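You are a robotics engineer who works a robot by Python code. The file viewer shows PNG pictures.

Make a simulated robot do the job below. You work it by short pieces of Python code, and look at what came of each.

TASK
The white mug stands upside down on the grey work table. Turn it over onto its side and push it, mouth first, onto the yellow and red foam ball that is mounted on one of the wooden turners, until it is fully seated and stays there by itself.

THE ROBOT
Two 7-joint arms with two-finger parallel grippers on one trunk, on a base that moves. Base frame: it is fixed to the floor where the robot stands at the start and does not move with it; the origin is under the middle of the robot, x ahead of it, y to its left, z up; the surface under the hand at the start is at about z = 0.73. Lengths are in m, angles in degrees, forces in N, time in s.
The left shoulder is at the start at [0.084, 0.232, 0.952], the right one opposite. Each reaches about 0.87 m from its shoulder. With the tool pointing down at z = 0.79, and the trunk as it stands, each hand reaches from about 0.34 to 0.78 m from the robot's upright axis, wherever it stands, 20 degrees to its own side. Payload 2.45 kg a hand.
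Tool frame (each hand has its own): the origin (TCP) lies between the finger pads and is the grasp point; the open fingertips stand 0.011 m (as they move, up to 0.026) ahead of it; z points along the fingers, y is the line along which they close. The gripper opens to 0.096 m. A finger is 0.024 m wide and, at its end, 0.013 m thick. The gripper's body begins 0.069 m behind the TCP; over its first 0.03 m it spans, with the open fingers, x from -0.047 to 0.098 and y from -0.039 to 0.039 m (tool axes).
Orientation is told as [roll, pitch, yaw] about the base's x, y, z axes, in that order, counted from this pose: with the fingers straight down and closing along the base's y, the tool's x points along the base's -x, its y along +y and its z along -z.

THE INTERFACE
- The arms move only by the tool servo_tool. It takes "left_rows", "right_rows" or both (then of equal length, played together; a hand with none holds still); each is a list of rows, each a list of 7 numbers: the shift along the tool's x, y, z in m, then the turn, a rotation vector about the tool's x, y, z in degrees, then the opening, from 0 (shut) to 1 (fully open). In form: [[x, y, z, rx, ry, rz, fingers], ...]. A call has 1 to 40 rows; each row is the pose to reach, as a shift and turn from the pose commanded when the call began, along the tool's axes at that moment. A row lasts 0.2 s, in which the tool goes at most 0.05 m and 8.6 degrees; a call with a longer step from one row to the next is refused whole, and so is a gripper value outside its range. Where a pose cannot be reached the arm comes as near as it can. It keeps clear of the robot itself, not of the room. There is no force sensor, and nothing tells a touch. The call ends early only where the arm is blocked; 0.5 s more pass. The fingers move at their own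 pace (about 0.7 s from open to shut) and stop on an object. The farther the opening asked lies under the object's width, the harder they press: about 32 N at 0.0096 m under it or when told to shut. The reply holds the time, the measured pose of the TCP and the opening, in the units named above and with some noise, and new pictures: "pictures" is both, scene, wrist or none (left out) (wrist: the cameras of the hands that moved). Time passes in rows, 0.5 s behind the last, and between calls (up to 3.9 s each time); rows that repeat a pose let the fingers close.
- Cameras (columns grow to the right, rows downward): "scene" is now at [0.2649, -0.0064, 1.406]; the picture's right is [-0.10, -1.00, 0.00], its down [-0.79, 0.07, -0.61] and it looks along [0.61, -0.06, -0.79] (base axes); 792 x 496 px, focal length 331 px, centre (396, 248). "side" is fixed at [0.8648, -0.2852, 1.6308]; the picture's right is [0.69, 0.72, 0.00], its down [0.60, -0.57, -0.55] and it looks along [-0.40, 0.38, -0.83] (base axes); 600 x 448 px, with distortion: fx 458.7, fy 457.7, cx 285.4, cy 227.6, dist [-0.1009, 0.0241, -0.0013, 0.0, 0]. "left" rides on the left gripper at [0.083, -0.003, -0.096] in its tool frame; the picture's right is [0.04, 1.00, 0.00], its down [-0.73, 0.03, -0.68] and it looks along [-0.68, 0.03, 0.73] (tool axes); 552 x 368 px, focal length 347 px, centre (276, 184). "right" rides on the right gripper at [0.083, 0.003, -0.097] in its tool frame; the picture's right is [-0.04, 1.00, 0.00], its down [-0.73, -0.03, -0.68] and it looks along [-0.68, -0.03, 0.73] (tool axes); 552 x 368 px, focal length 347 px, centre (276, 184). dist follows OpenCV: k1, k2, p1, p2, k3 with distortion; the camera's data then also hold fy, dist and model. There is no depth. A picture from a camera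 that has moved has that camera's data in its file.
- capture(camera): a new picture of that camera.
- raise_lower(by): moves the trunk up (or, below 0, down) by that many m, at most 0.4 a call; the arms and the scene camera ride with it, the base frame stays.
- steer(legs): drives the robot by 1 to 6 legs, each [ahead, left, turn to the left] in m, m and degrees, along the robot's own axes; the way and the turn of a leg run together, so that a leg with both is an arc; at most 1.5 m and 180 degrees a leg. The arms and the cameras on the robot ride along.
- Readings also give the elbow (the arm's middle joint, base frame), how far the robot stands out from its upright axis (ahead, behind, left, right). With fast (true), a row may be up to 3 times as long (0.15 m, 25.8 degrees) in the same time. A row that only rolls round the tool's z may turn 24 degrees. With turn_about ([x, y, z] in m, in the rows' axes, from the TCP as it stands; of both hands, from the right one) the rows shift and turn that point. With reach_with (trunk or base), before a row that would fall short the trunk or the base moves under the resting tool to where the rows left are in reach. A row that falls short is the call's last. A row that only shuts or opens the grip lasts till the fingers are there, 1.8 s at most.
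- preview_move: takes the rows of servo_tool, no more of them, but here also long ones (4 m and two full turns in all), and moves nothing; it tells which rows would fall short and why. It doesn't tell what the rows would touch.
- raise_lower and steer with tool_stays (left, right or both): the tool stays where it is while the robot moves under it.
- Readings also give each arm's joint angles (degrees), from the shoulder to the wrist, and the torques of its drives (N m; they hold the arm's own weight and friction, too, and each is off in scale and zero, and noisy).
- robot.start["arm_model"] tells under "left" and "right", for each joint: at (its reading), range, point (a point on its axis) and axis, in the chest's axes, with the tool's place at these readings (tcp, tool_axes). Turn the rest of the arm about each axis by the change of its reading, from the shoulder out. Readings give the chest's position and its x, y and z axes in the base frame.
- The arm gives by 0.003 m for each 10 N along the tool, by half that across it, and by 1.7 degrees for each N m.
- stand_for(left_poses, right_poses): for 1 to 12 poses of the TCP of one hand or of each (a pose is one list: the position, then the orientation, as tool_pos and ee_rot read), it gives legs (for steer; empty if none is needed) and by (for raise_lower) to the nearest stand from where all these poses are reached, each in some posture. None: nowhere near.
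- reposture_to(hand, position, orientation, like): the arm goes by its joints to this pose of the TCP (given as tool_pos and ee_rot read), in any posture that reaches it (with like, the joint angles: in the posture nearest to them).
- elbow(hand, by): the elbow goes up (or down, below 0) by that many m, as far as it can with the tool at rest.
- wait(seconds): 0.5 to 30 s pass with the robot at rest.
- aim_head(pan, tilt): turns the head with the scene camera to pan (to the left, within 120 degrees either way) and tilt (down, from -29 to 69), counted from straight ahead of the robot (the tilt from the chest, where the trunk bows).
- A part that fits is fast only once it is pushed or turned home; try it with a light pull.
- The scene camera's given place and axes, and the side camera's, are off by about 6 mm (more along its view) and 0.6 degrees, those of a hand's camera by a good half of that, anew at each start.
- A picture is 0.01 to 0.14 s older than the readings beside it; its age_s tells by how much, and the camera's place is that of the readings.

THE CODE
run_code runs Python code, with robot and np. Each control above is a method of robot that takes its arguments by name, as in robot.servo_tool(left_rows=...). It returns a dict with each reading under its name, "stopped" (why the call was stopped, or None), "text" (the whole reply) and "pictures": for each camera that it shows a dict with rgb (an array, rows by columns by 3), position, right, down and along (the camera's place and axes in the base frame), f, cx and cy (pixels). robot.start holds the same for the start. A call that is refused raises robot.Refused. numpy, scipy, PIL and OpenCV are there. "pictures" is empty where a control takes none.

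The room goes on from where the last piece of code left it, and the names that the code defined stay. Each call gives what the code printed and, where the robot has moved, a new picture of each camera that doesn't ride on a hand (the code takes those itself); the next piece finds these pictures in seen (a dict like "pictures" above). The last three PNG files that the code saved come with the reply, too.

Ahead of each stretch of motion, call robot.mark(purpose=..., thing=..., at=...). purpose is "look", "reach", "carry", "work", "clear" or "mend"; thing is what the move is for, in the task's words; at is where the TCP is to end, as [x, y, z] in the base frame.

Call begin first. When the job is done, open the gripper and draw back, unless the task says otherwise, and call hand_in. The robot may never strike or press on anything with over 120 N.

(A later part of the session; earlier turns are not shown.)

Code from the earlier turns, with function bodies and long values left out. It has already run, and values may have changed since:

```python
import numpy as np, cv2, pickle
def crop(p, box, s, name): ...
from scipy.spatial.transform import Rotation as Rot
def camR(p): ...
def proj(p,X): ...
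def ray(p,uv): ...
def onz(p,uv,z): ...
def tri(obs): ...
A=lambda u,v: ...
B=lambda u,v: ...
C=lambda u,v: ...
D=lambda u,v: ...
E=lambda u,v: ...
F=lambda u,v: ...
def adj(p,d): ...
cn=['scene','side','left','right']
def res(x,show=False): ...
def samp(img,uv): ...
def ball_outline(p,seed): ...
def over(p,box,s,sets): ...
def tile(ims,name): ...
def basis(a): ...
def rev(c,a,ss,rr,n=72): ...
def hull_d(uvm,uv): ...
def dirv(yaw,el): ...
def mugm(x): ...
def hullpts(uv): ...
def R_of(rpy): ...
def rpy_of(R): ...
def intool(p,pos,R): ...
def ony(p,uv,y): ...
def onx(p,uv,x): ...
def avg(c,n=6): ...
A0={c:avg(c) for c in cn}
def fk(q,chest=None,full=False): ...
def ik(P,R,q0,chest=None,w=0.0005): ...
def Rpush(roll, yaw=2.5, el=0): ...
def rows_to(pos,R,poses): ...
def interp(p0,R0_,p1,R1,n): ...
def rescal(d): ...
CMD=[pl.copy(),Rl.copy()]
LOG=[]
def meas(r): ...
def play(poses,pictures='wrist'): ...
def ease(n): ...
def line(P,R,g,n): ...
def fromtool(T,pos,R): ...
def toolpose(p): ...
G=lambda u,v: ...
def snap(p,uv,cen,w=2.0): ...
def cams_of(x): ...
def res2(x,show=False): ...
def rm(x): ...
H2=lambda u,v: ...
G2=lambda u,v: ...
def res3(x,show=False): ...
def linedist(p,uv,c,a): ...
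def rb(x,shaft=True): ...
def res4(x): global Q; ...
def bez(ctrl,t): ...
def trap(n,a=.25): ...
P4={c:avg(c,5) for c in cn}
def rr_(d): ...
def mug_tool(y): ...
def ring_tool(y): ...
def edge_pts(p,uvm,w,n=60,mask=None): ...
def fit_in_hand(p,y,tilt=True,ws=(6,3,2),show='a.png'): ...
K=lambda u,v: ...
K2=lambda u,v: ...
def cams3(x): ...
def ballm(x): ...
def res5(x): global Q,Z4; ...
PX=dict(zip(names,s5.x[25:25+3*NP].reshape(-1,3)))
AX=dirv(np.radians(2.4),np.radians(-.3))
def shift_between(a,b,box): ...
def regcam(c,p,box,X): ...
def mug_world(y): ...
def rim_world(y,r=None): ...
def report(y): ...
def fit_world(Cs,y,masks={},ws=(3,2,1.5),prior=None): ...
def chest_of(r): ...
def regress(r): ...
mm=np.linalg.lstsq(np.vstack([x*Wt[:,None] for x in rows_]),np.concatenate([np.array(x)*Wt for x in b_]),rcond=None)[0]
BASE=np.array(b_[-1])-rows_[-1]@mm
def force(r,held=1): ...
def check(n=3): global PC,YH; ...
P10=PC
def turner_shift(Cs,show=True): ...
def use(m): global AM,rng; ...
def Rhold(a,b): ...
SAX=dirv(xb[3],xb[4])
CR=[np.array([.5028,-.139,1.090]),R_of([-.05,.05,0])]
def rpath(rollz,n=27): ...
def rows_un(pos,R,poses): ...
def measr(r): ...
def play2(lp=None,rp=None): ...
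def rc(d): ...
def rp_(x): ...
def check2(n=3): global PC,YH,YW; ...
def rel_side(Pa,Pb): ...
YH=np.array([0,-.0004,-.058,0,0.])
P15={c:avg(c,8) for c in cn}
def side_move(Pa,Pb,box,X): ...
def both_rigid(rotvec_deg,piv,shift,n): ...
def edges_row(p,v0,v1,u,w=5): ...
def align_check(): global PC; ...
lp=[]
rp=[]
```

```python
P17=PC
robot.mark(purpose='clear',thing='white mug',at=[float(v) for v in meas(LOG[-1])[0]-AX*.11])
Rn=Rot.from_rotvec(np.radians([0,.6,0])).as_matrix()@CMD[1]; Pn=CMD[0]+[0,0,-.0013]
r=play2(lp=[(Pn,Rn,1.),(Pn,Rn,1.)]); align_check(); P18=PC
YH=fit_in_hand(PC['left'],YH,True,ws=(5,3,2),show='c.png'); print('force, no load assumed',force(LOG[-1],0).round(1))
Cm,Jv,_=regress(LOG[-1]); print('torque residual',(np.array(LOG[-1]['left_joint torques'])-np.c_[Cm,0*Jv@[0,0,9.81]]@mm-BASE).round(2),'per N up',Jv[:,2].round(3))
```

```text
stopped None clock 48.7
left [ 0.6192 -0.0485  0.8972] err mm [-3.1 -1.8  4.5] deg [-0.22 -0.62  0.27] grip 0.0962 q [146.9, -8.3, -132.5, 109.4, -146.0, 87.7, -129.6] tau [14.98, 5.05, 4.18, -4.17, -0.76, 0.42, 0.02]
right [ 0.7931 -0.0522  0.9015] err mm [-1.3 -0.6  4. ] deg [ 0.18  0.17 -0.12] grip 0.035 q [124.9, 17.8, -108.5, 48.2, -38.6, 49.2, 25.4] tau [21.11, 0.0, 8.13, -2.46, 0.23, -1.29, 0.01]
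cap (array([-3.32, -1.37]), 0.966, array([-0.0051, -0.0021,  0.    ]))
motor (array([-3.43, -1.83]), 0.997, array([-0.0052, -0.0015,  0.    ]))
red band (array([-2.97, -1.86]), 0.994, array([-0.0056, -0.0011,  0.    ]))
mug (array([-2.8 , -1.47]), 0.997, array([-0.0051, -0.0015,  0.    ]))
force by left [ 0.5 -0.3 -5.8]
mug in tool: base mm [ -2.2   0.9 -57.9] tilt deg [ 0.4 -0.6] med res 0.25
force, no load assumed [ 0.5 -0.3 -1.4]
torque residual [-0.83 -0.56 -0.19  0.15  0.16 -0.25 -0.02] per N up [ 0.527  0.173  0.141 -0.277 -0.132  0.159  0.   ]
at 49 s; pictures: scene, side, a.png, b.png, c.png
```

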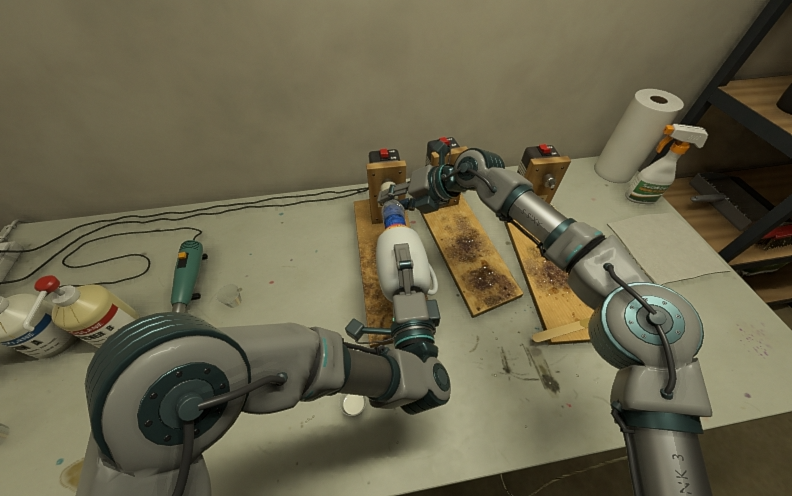

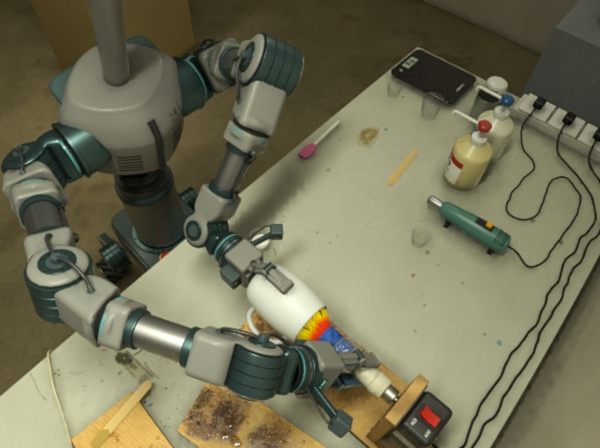

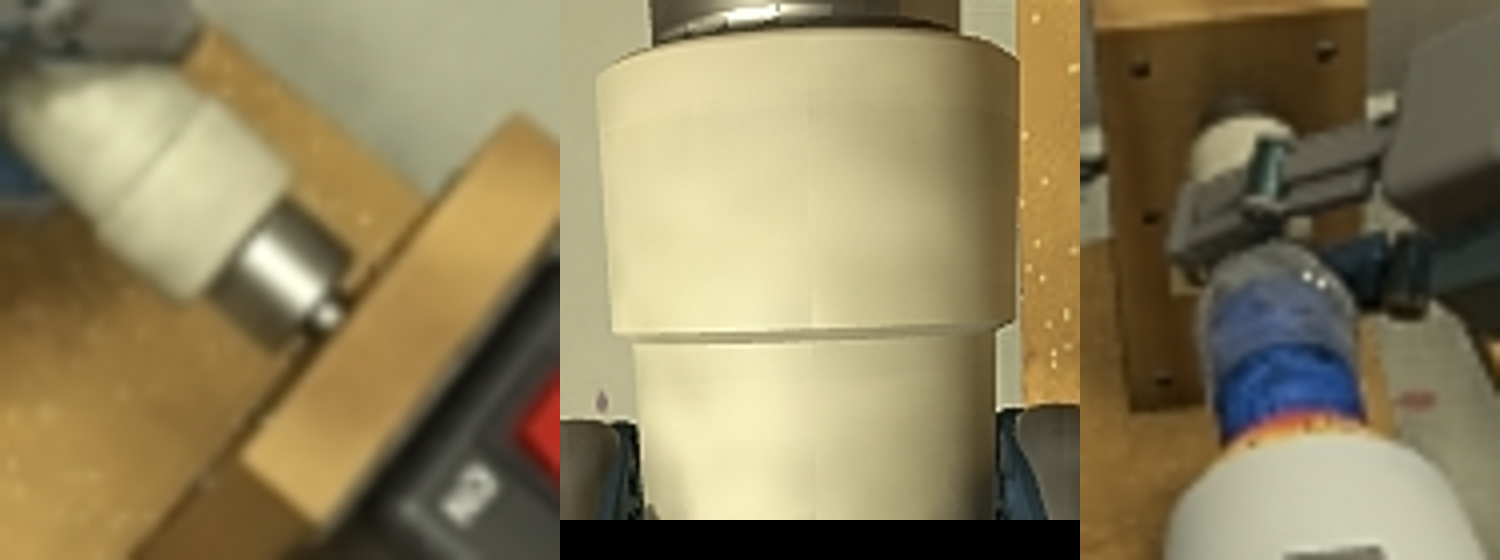

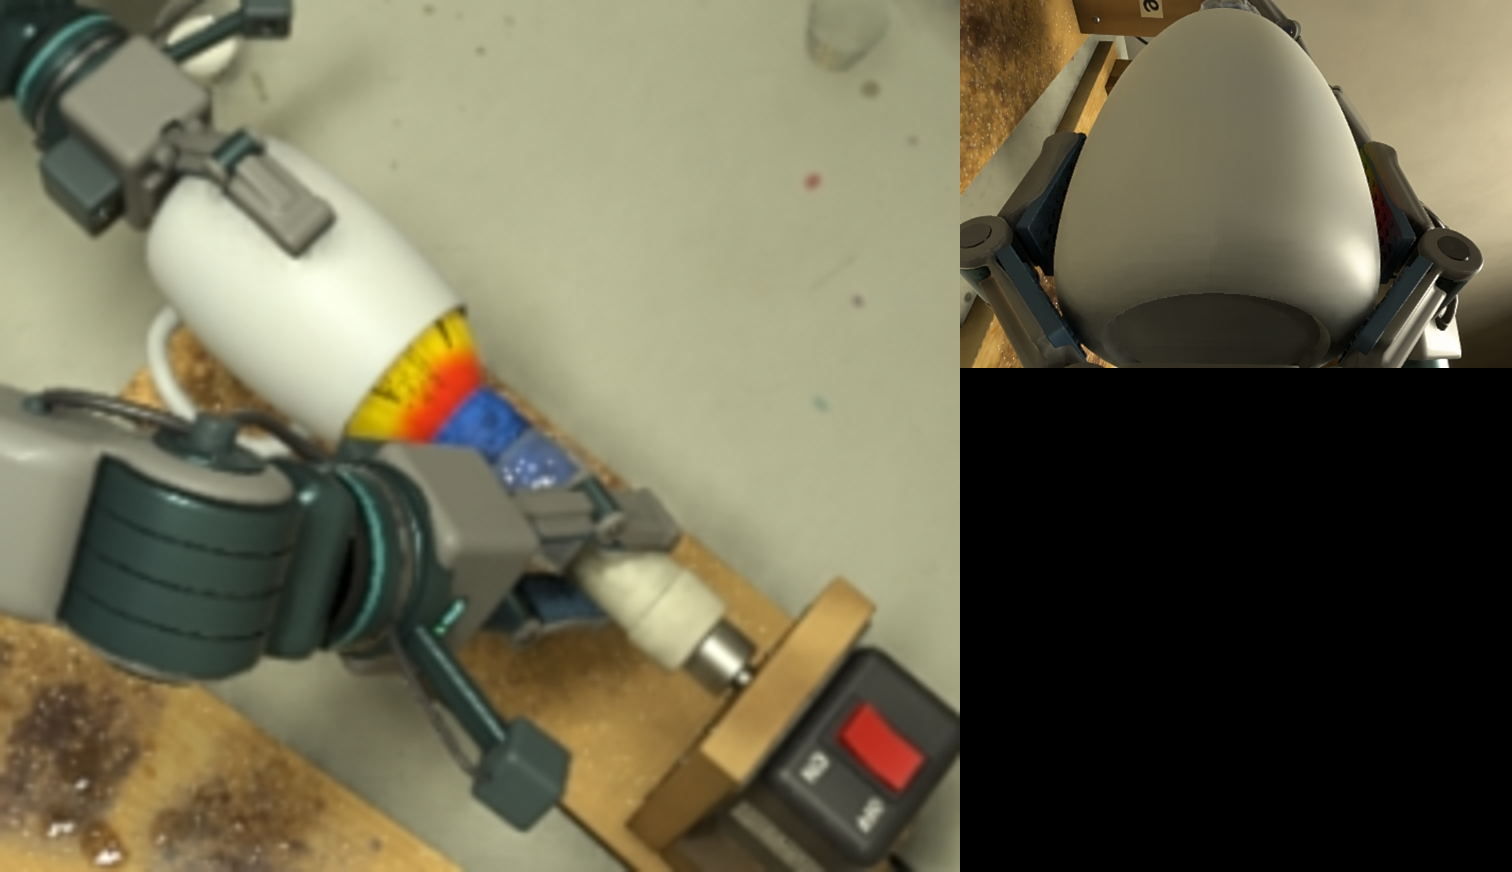

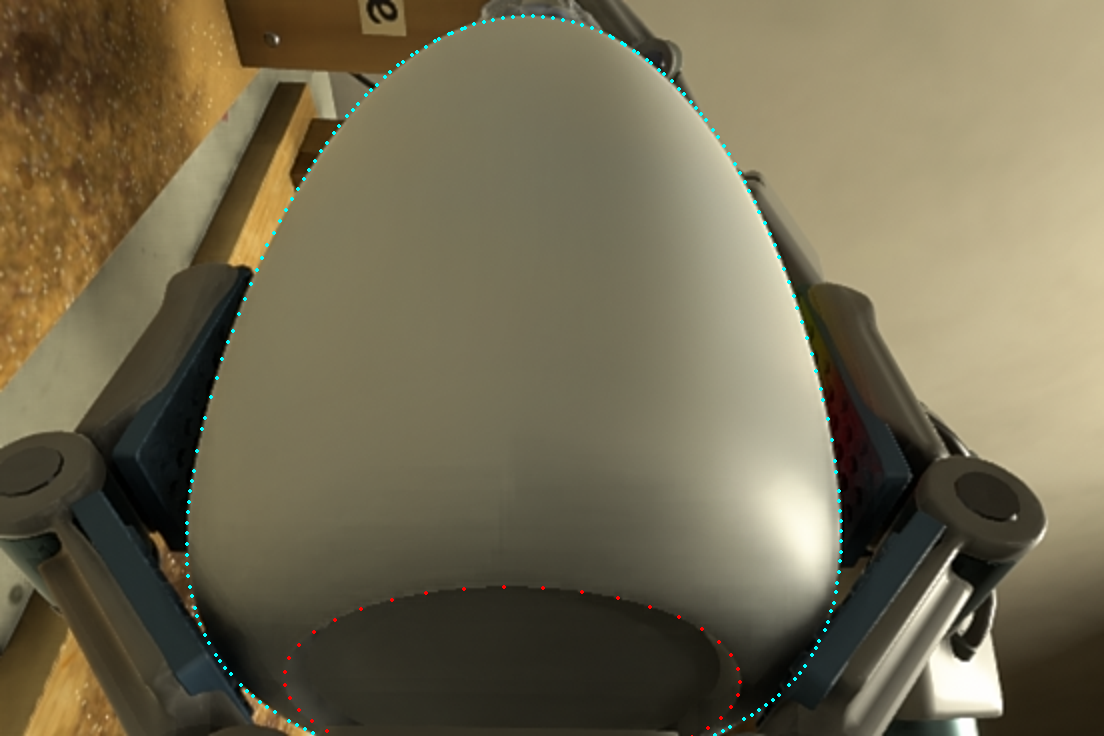

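```python
tp,tR=toolpose(PC['left']); wd=tR@np.array([YH[3],YH[4]-.003,1]); wd/=np.linalg.norm(wd); print(wd)
ds=[.002,.007,.015,.027,.043,.062,.082,.099,.110,.115]
lp=[(CMD[0]-wd*d+[0,0,.0002],CMD[1],1.) for d in ds]
print(robot.preview_move(left_rows=rows_un(CMD[0],CMD[1],lp))['text'])
r=play2(lp=lp); align_check(); P19=PC
```

```text
[ 0.9987  0.0431 -0.0275]
every row is in reach
stopped None clock 51.7
left [ 0.5049 -0.0536  0.8984] err mm [-2.5 -2.   2.3] deg [-0.03 -0.11  0.17] grip 0.0962 q [150.7, -11.8, -122.8, 125.0, -136.5, 103.5, -124.2] tau [12.51, 6.19, 4.24, -3.11, -0.77, 0.77, 0.06]
right [ 0.7931 -0.0521  0.9016] err mm [-1.3 -0.5  4.1] deg [ 0.13 -0.02 -0.22] grip 0.035 q [124.8, 17.7, -108.6, 48.3, -38.8, 48.9, 25.5] tau [21.68, -0.15, 8.25, -3.32, 0.45, -0.93, -0.11]
cap (array([-3.28, -1.35]), 0.966, array([-0.005, -0.002,  0.   ]))
motor (array([-3.37, -1.85]), 0.996, array([-0.0051, -0.0014,  0.    ]))
red band (array([-2.94, -1.86]), 0.994, array([-0.0056, -0.0011,  0.    ]))
mug (array([-2.87, -1.32]), 0.997, array([-0.005 , -0.0017,  0.    ]))
force by left [-0.6  0.3 -4.4]
at 52 s; pictures: scene, side, a.png, b.png
```

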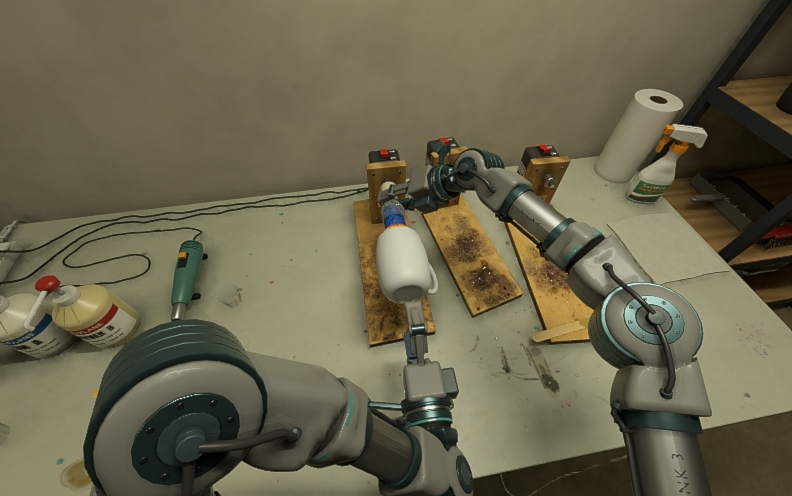

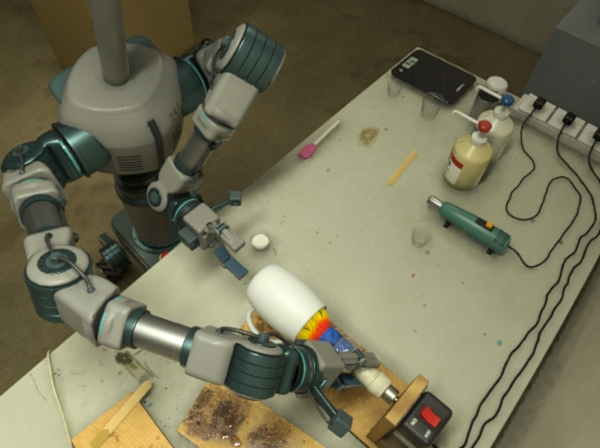

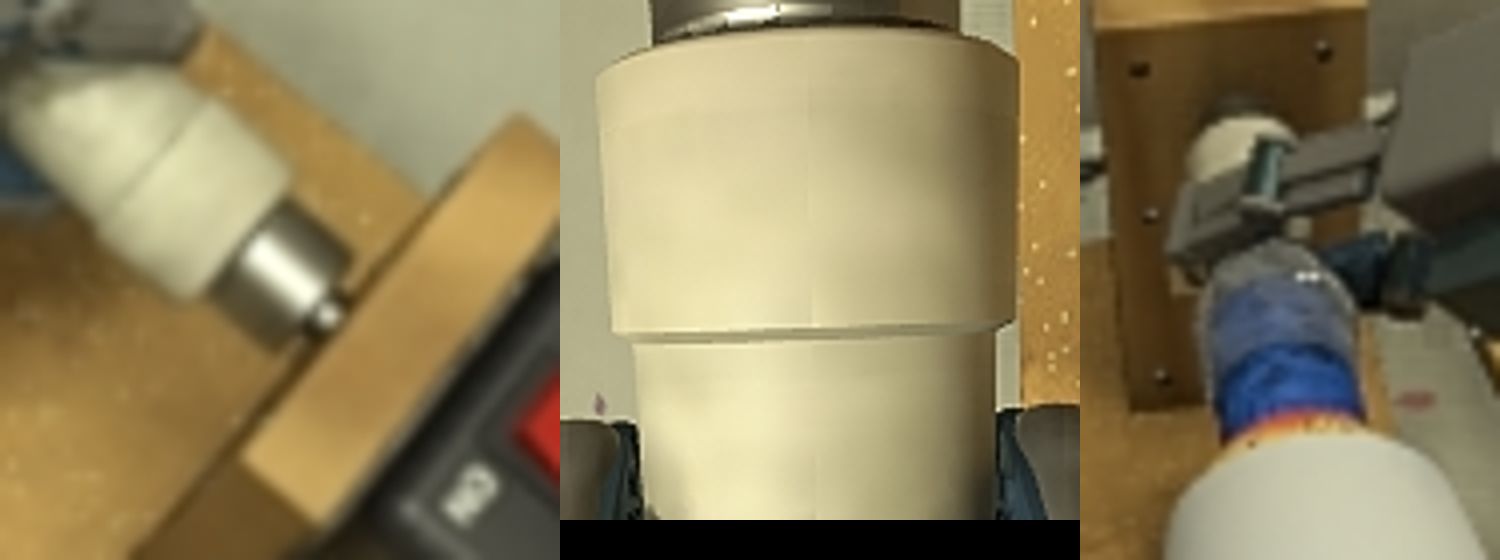

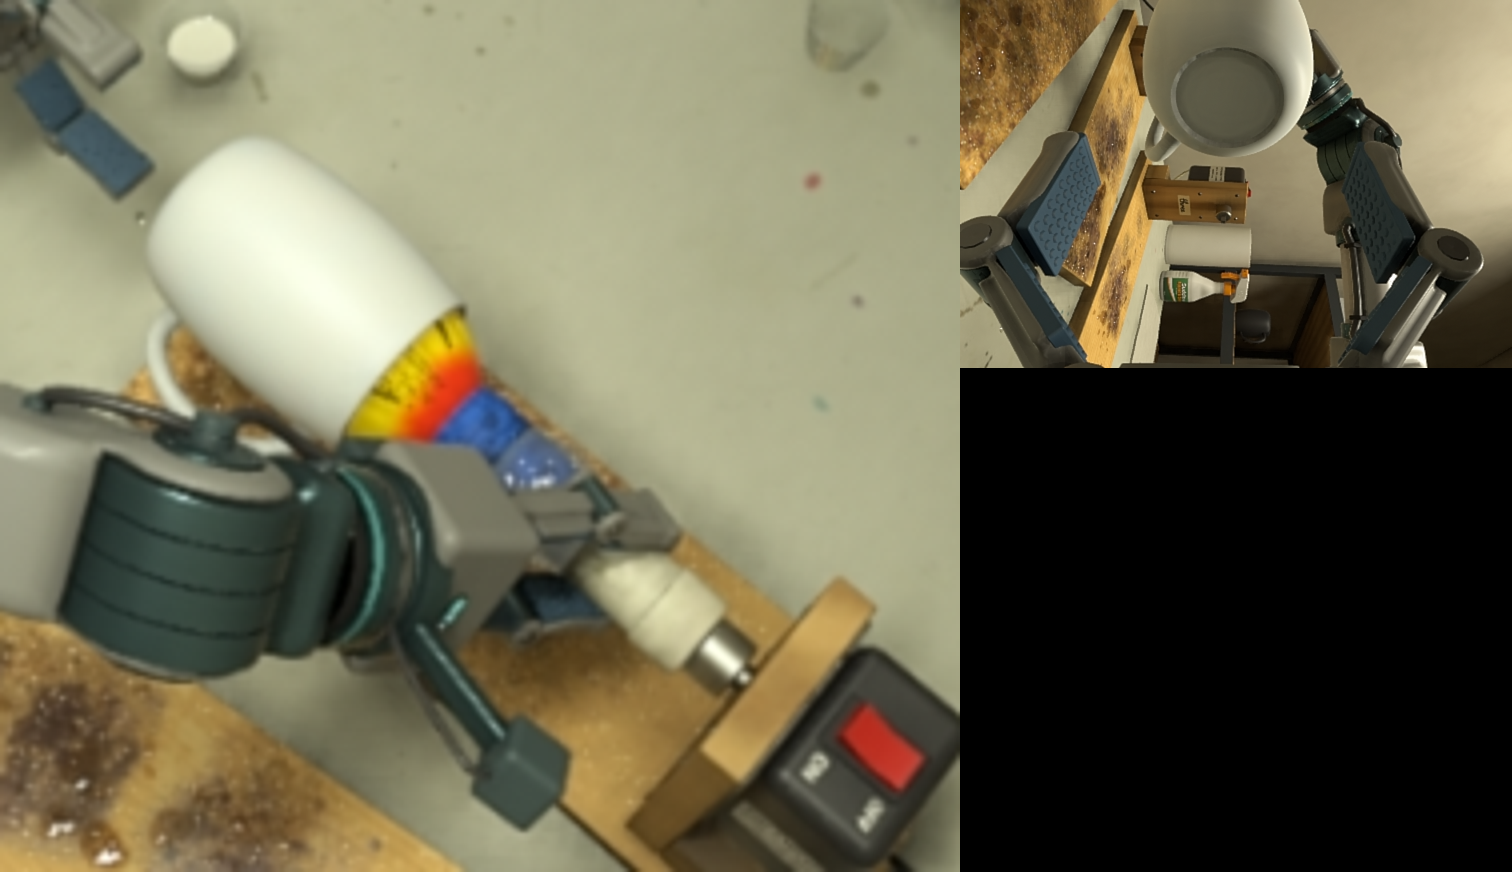

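```python
robot.mark(purpose='clear',thing="the turner's shaft",at=[float(v) for v in measr(LOG[-1])[0]-CR[1][:,2]*.09+[-.02,-.01,.01]])
r=play2(rp=[(CR[0],CR[1],.44)]); align_check(); P20=PC
print('mug shift in left camera px',shift_between(P19['left']['rgb'],P20['left']['rgb'],(205,40,330,150)))
tile([over(P19['right'],(130,0,430,368),2,[]),over(P20['right'],(130,0,430,368),2,[])],'b.png')
```

```text
stopped None clock 52.5
left [ 0.5069 -0.0528  0.8982] err mm [-0.5 -1.2  2.1] deg [-0.03 -0.11  0.17] grip 0.0962 q [150.6, -11.9, -122.9, 125.1, -136.5, 103.5, -124.1] tau [12.67, 6.21, 4.25, -3.31, -0.87, 0.75, 0.0]
right [ 0.7941 -0.0515  0.8997] err mm [-0.3  0.1  2.2] deg [ 0.15  0.07 -0.12] grip 0.0423 q [124.7, 17.6, -108.5, 47.9, -38.7, 49.1, 25.3] tau [23.48, 1.21, 9.58, -2.71, 0.67, -1.0, 0.01]
cap (array([-3.25, -1.36]), 0.967, array([-0.005, -0.002,  0.   ]))
motor (array([-3.36, -1.84]), 0.996, array([-0.0051, -0.0014,  0.    ]))
red band (array([-2.9 , -1.88]), 0.993, array([-0.0055, -0.001 ,  0.    ]))
mug (array([-2.86, -1.34]), 0.997, array([-0.005 , -0.0017,  0.    ]))
force by left [ 0.1 -0.1 -4.2]
mug shift in left camera px (array([1.258 , 1.3232]), 0.9967847309486113)
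at 53 s; pictures: scene, side, a.png, b.png
```

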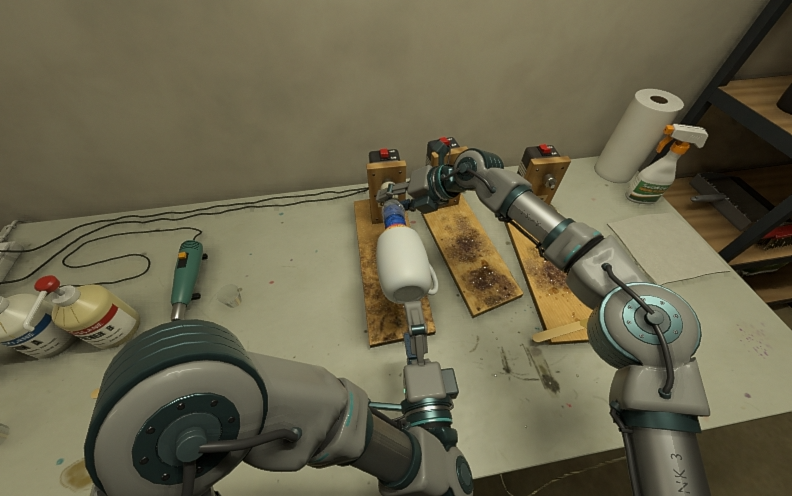

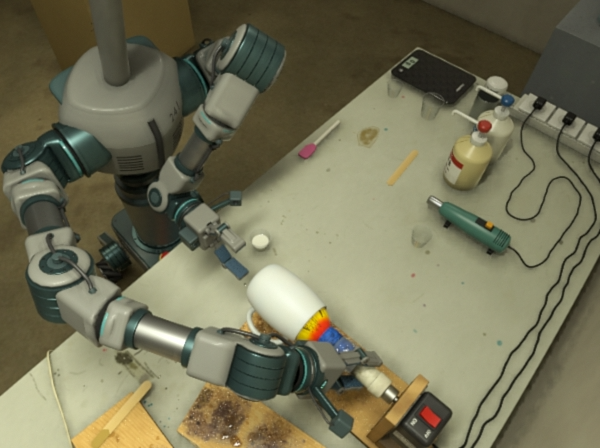

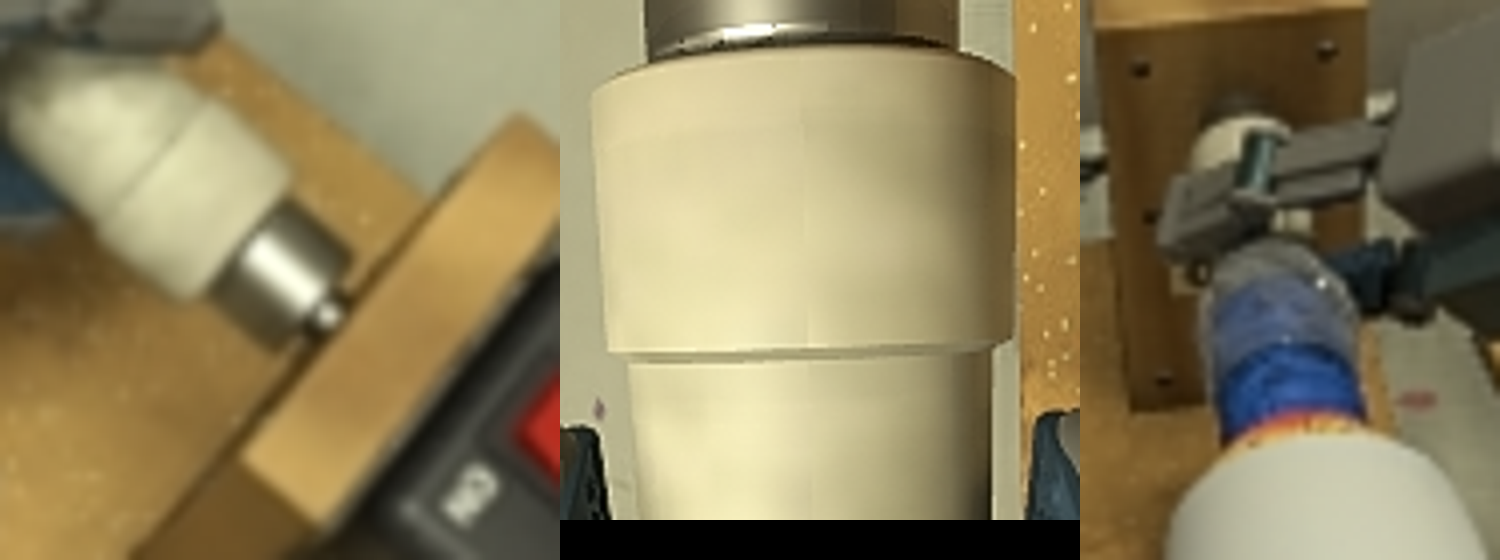

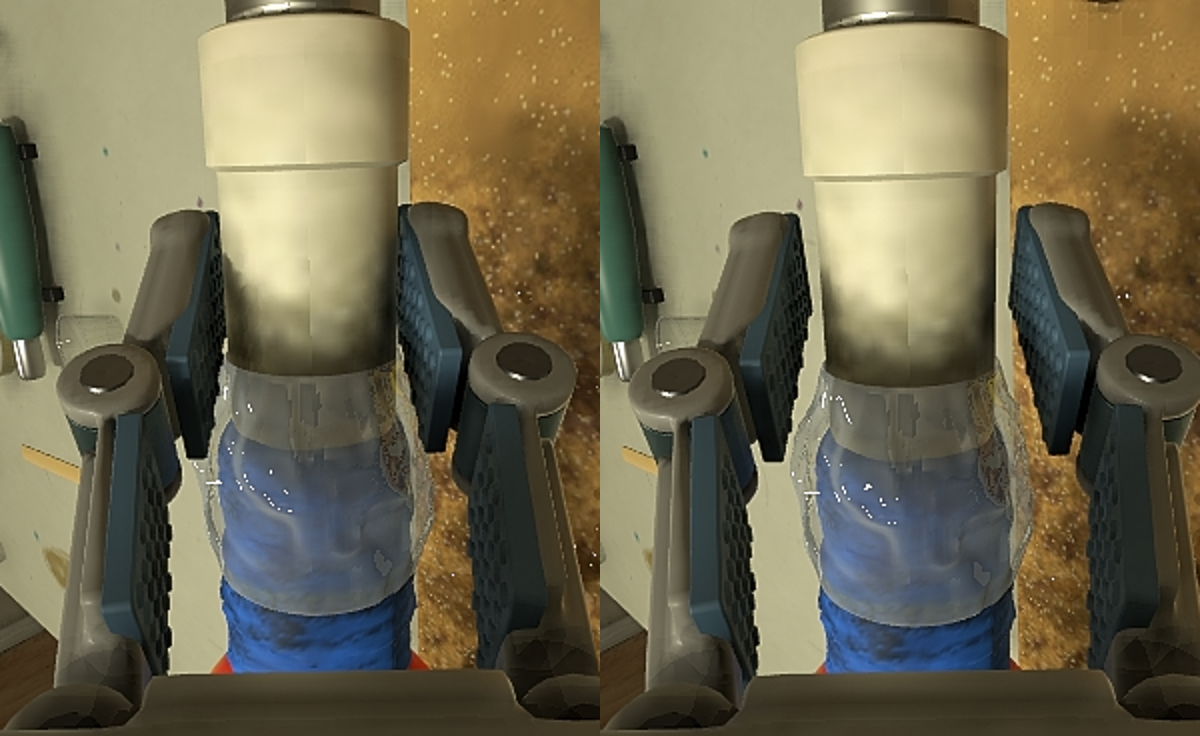

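```python
zt=CR[1][:,2]; endp=CR[0]-zt*.135+np.array([0,-.005,.005])
robot.mark(purpose='clear',thing="the turner's shaft",at=[float(v) for v in endp])
ts_=ease(9); gs=[.65,.9,1,1,1,1,1,1,1]
rp=[(CR[0]+(endp-CR[0])*t**1.2,CR[1],g) for t,g in zip(ts_,gs)]
print(robot.preview_move(right_rows=rows_un(CR[0],CR[1],rp))['text'])
r=play2(rp=rp); align_check(); P21=PC
X=(PX['scrTL']+PX['scrTR'])/2+[.035,0,.025]; print('turner from start',side_move(A0,P21,(400,385,440,435),X))
for nm,bx in [('cup',(245,228,275,256)),('spatula',(300,115,345,150)),('heat gun',(425,190,515,260)),('bottles',(445,100,515,195)),('board2',(190,420,230,446))]: print(nm,shift_between(A0['side']['rgb'],P21['side']['rgb'],bx))
tile([over(P21['side'],(210,230,460,448),4,[]),over(A0['side'],(360,350,460,448),5,[])],'a.png')
tile([over(P21['right'],(0,0,552,368),2,[]),over(P21['left'],(0,0,552,368),1,[])],'b.png')
```

```text
every row is in reach
stopped None clock 54.8
left [ 0.5067 -0.0529  0.8981] err mm [-0.7 -1.3  2. ] deg [-0.03 -0.11  0.17] grip 0.0962 q [150.6, -11.8, -122.9, 125.1, -136.6, 103.5, -124.0] tau [13.17, 7.34, 4.44, -3.22, -0.79, 0.72, 0.0]
right [ 0.7406 -0.1435  0.9912] err mm [-0.7  1.3  1.4] deg [ 0.03  0.   -0.04] grip 0.0957 q [136.0, 32.8, -108.2, 62.1, -40.1, 56.4, 29.2] tau [19.61, -1.99, 10.54, -3.05, 0.77, -0.97, -0.06]
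cap (array([-3.22, -1.68]), 0.998, array([-0.0053, -0.0016,  0.    ]))
motor (array([-3.37, -1.83]), 0.996, array([-0.0051, -0.0014,  0.    ]))
red band (array([-2.78, -1.73]), 0.995, array([-0.0052, -0.0011,  0.    ]))
mug (array([-2.91, -1.24]), 0.998, array([-0.0049, -0.0019,  0.    ]))
force by left [ 0.8  0.3 -4.3]
turner from start (array([6.06, 5.99]), 0.993, array([ 0.0117, -0.0005,  0.    ]))
cup (array([ 0.1306, -0.1656]), 0.9749634031400266)
spatula (array([ 1.495 , -1.2998]), 0.9641183691538934)
heat gun (array([-0.0079,  0.0042]), 0.9999457422114161)
bottles (array([-0.0267, -0.0571]), 0.9943126988171128)
board2 (array([-0.1919,  0.2819]), 0.9016685003439162)
at 55 s; pictures: scene, side, a.png, b.png
```

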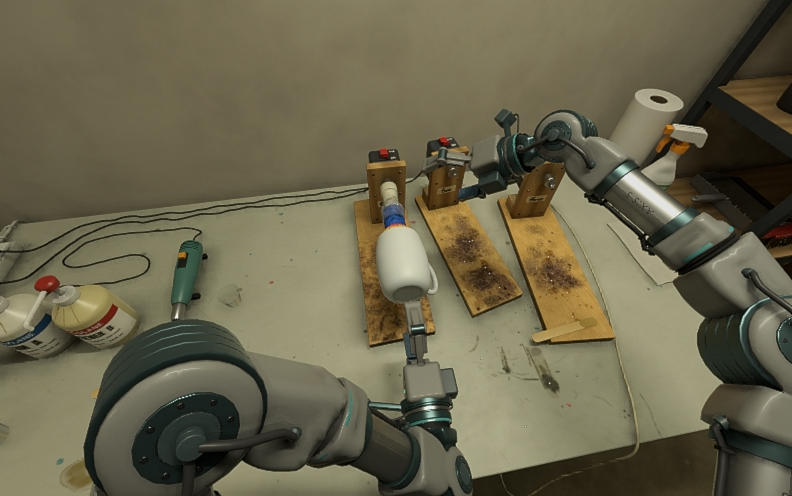

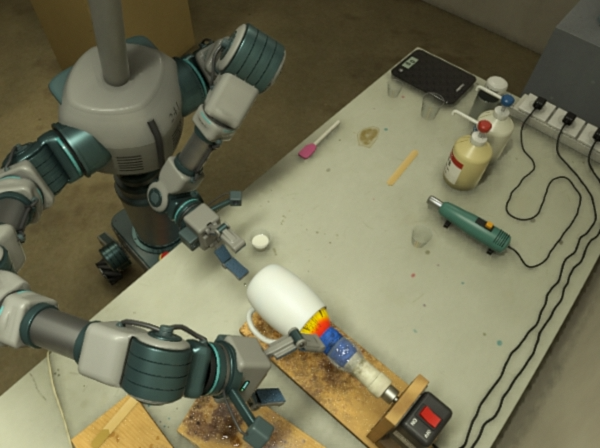

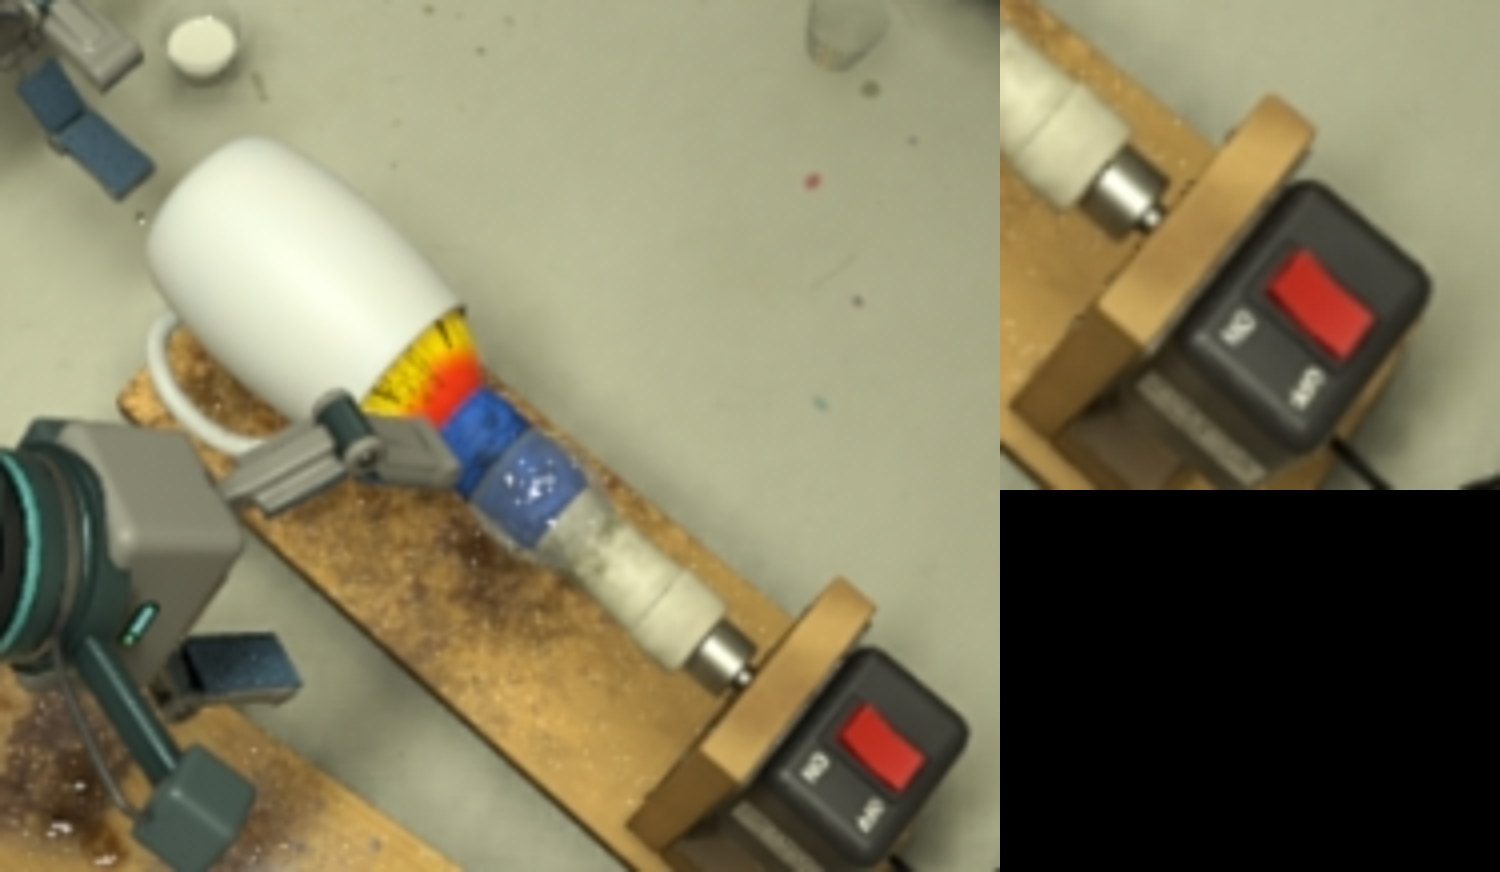

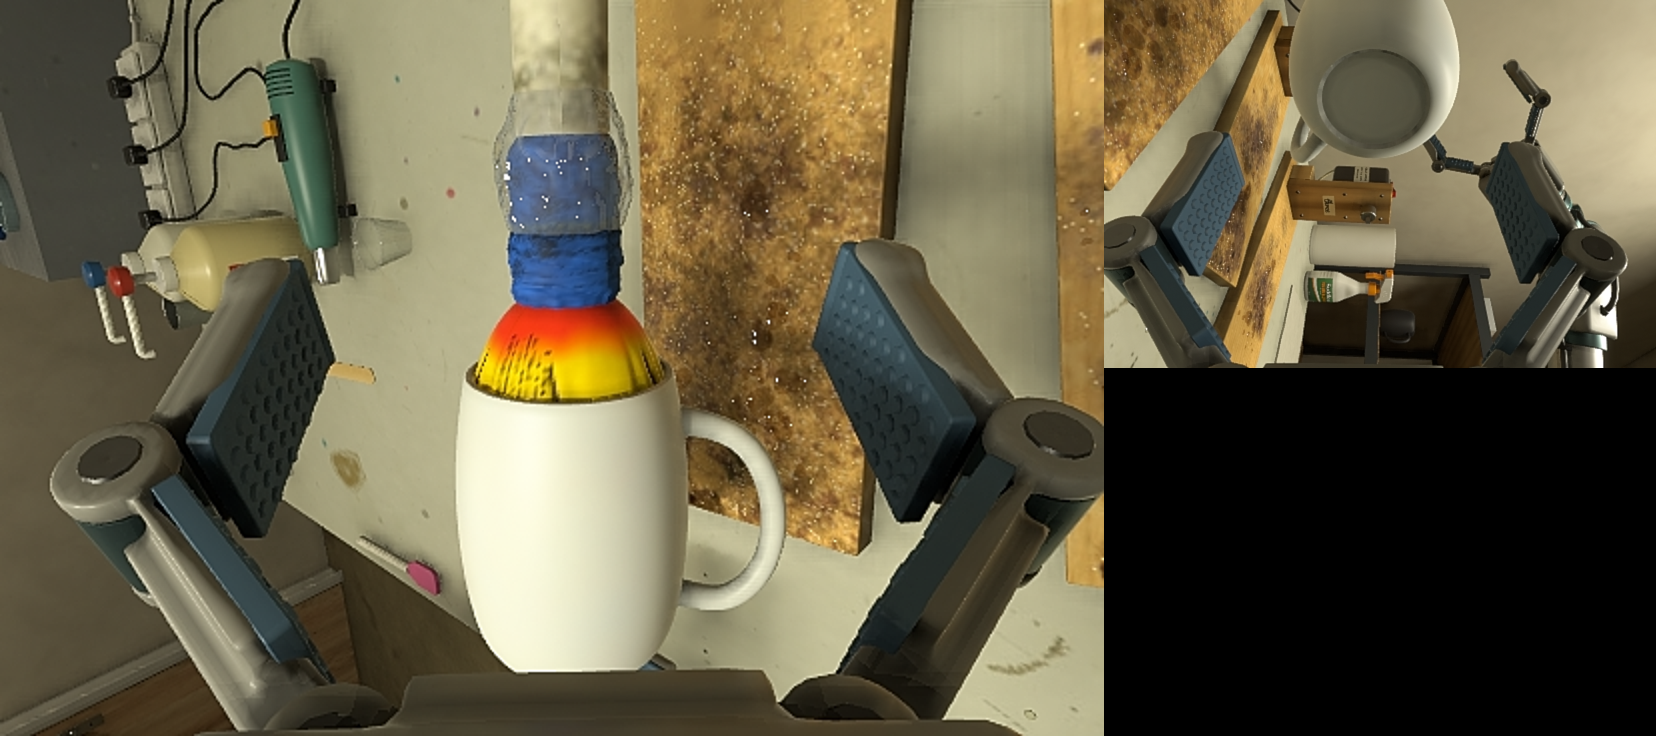

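```python
tile([over(A0['side'],(235,105,355,260),5,[]),over(P21['side'],(235,105,355,260),5,[])],'a.png')
print(shift_between(A0['side']['rgb'],P21['side']['rgb'],(320,112,346,140)))
```

```text
(array([-0.3824,  0.3367]), 0.9808463375772685)
at 55 s; pictures: a.png
```

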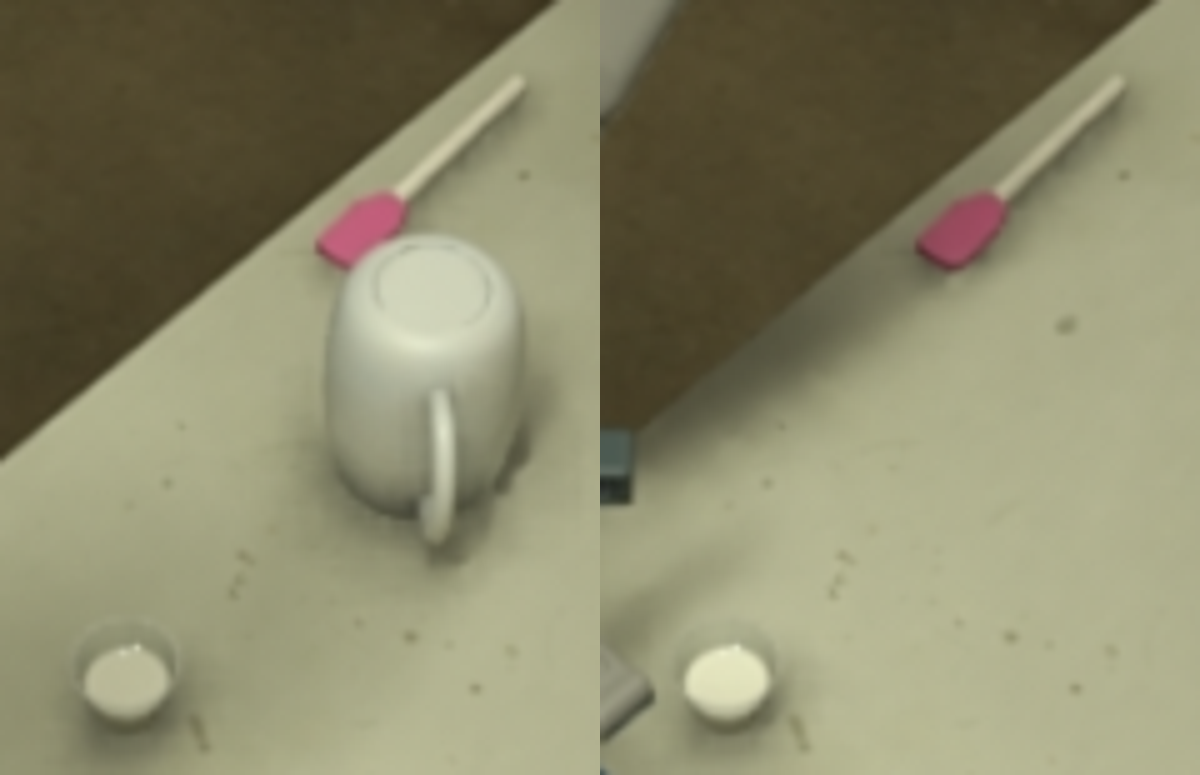

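Request:
hand_in()

```text
Handed in.
```

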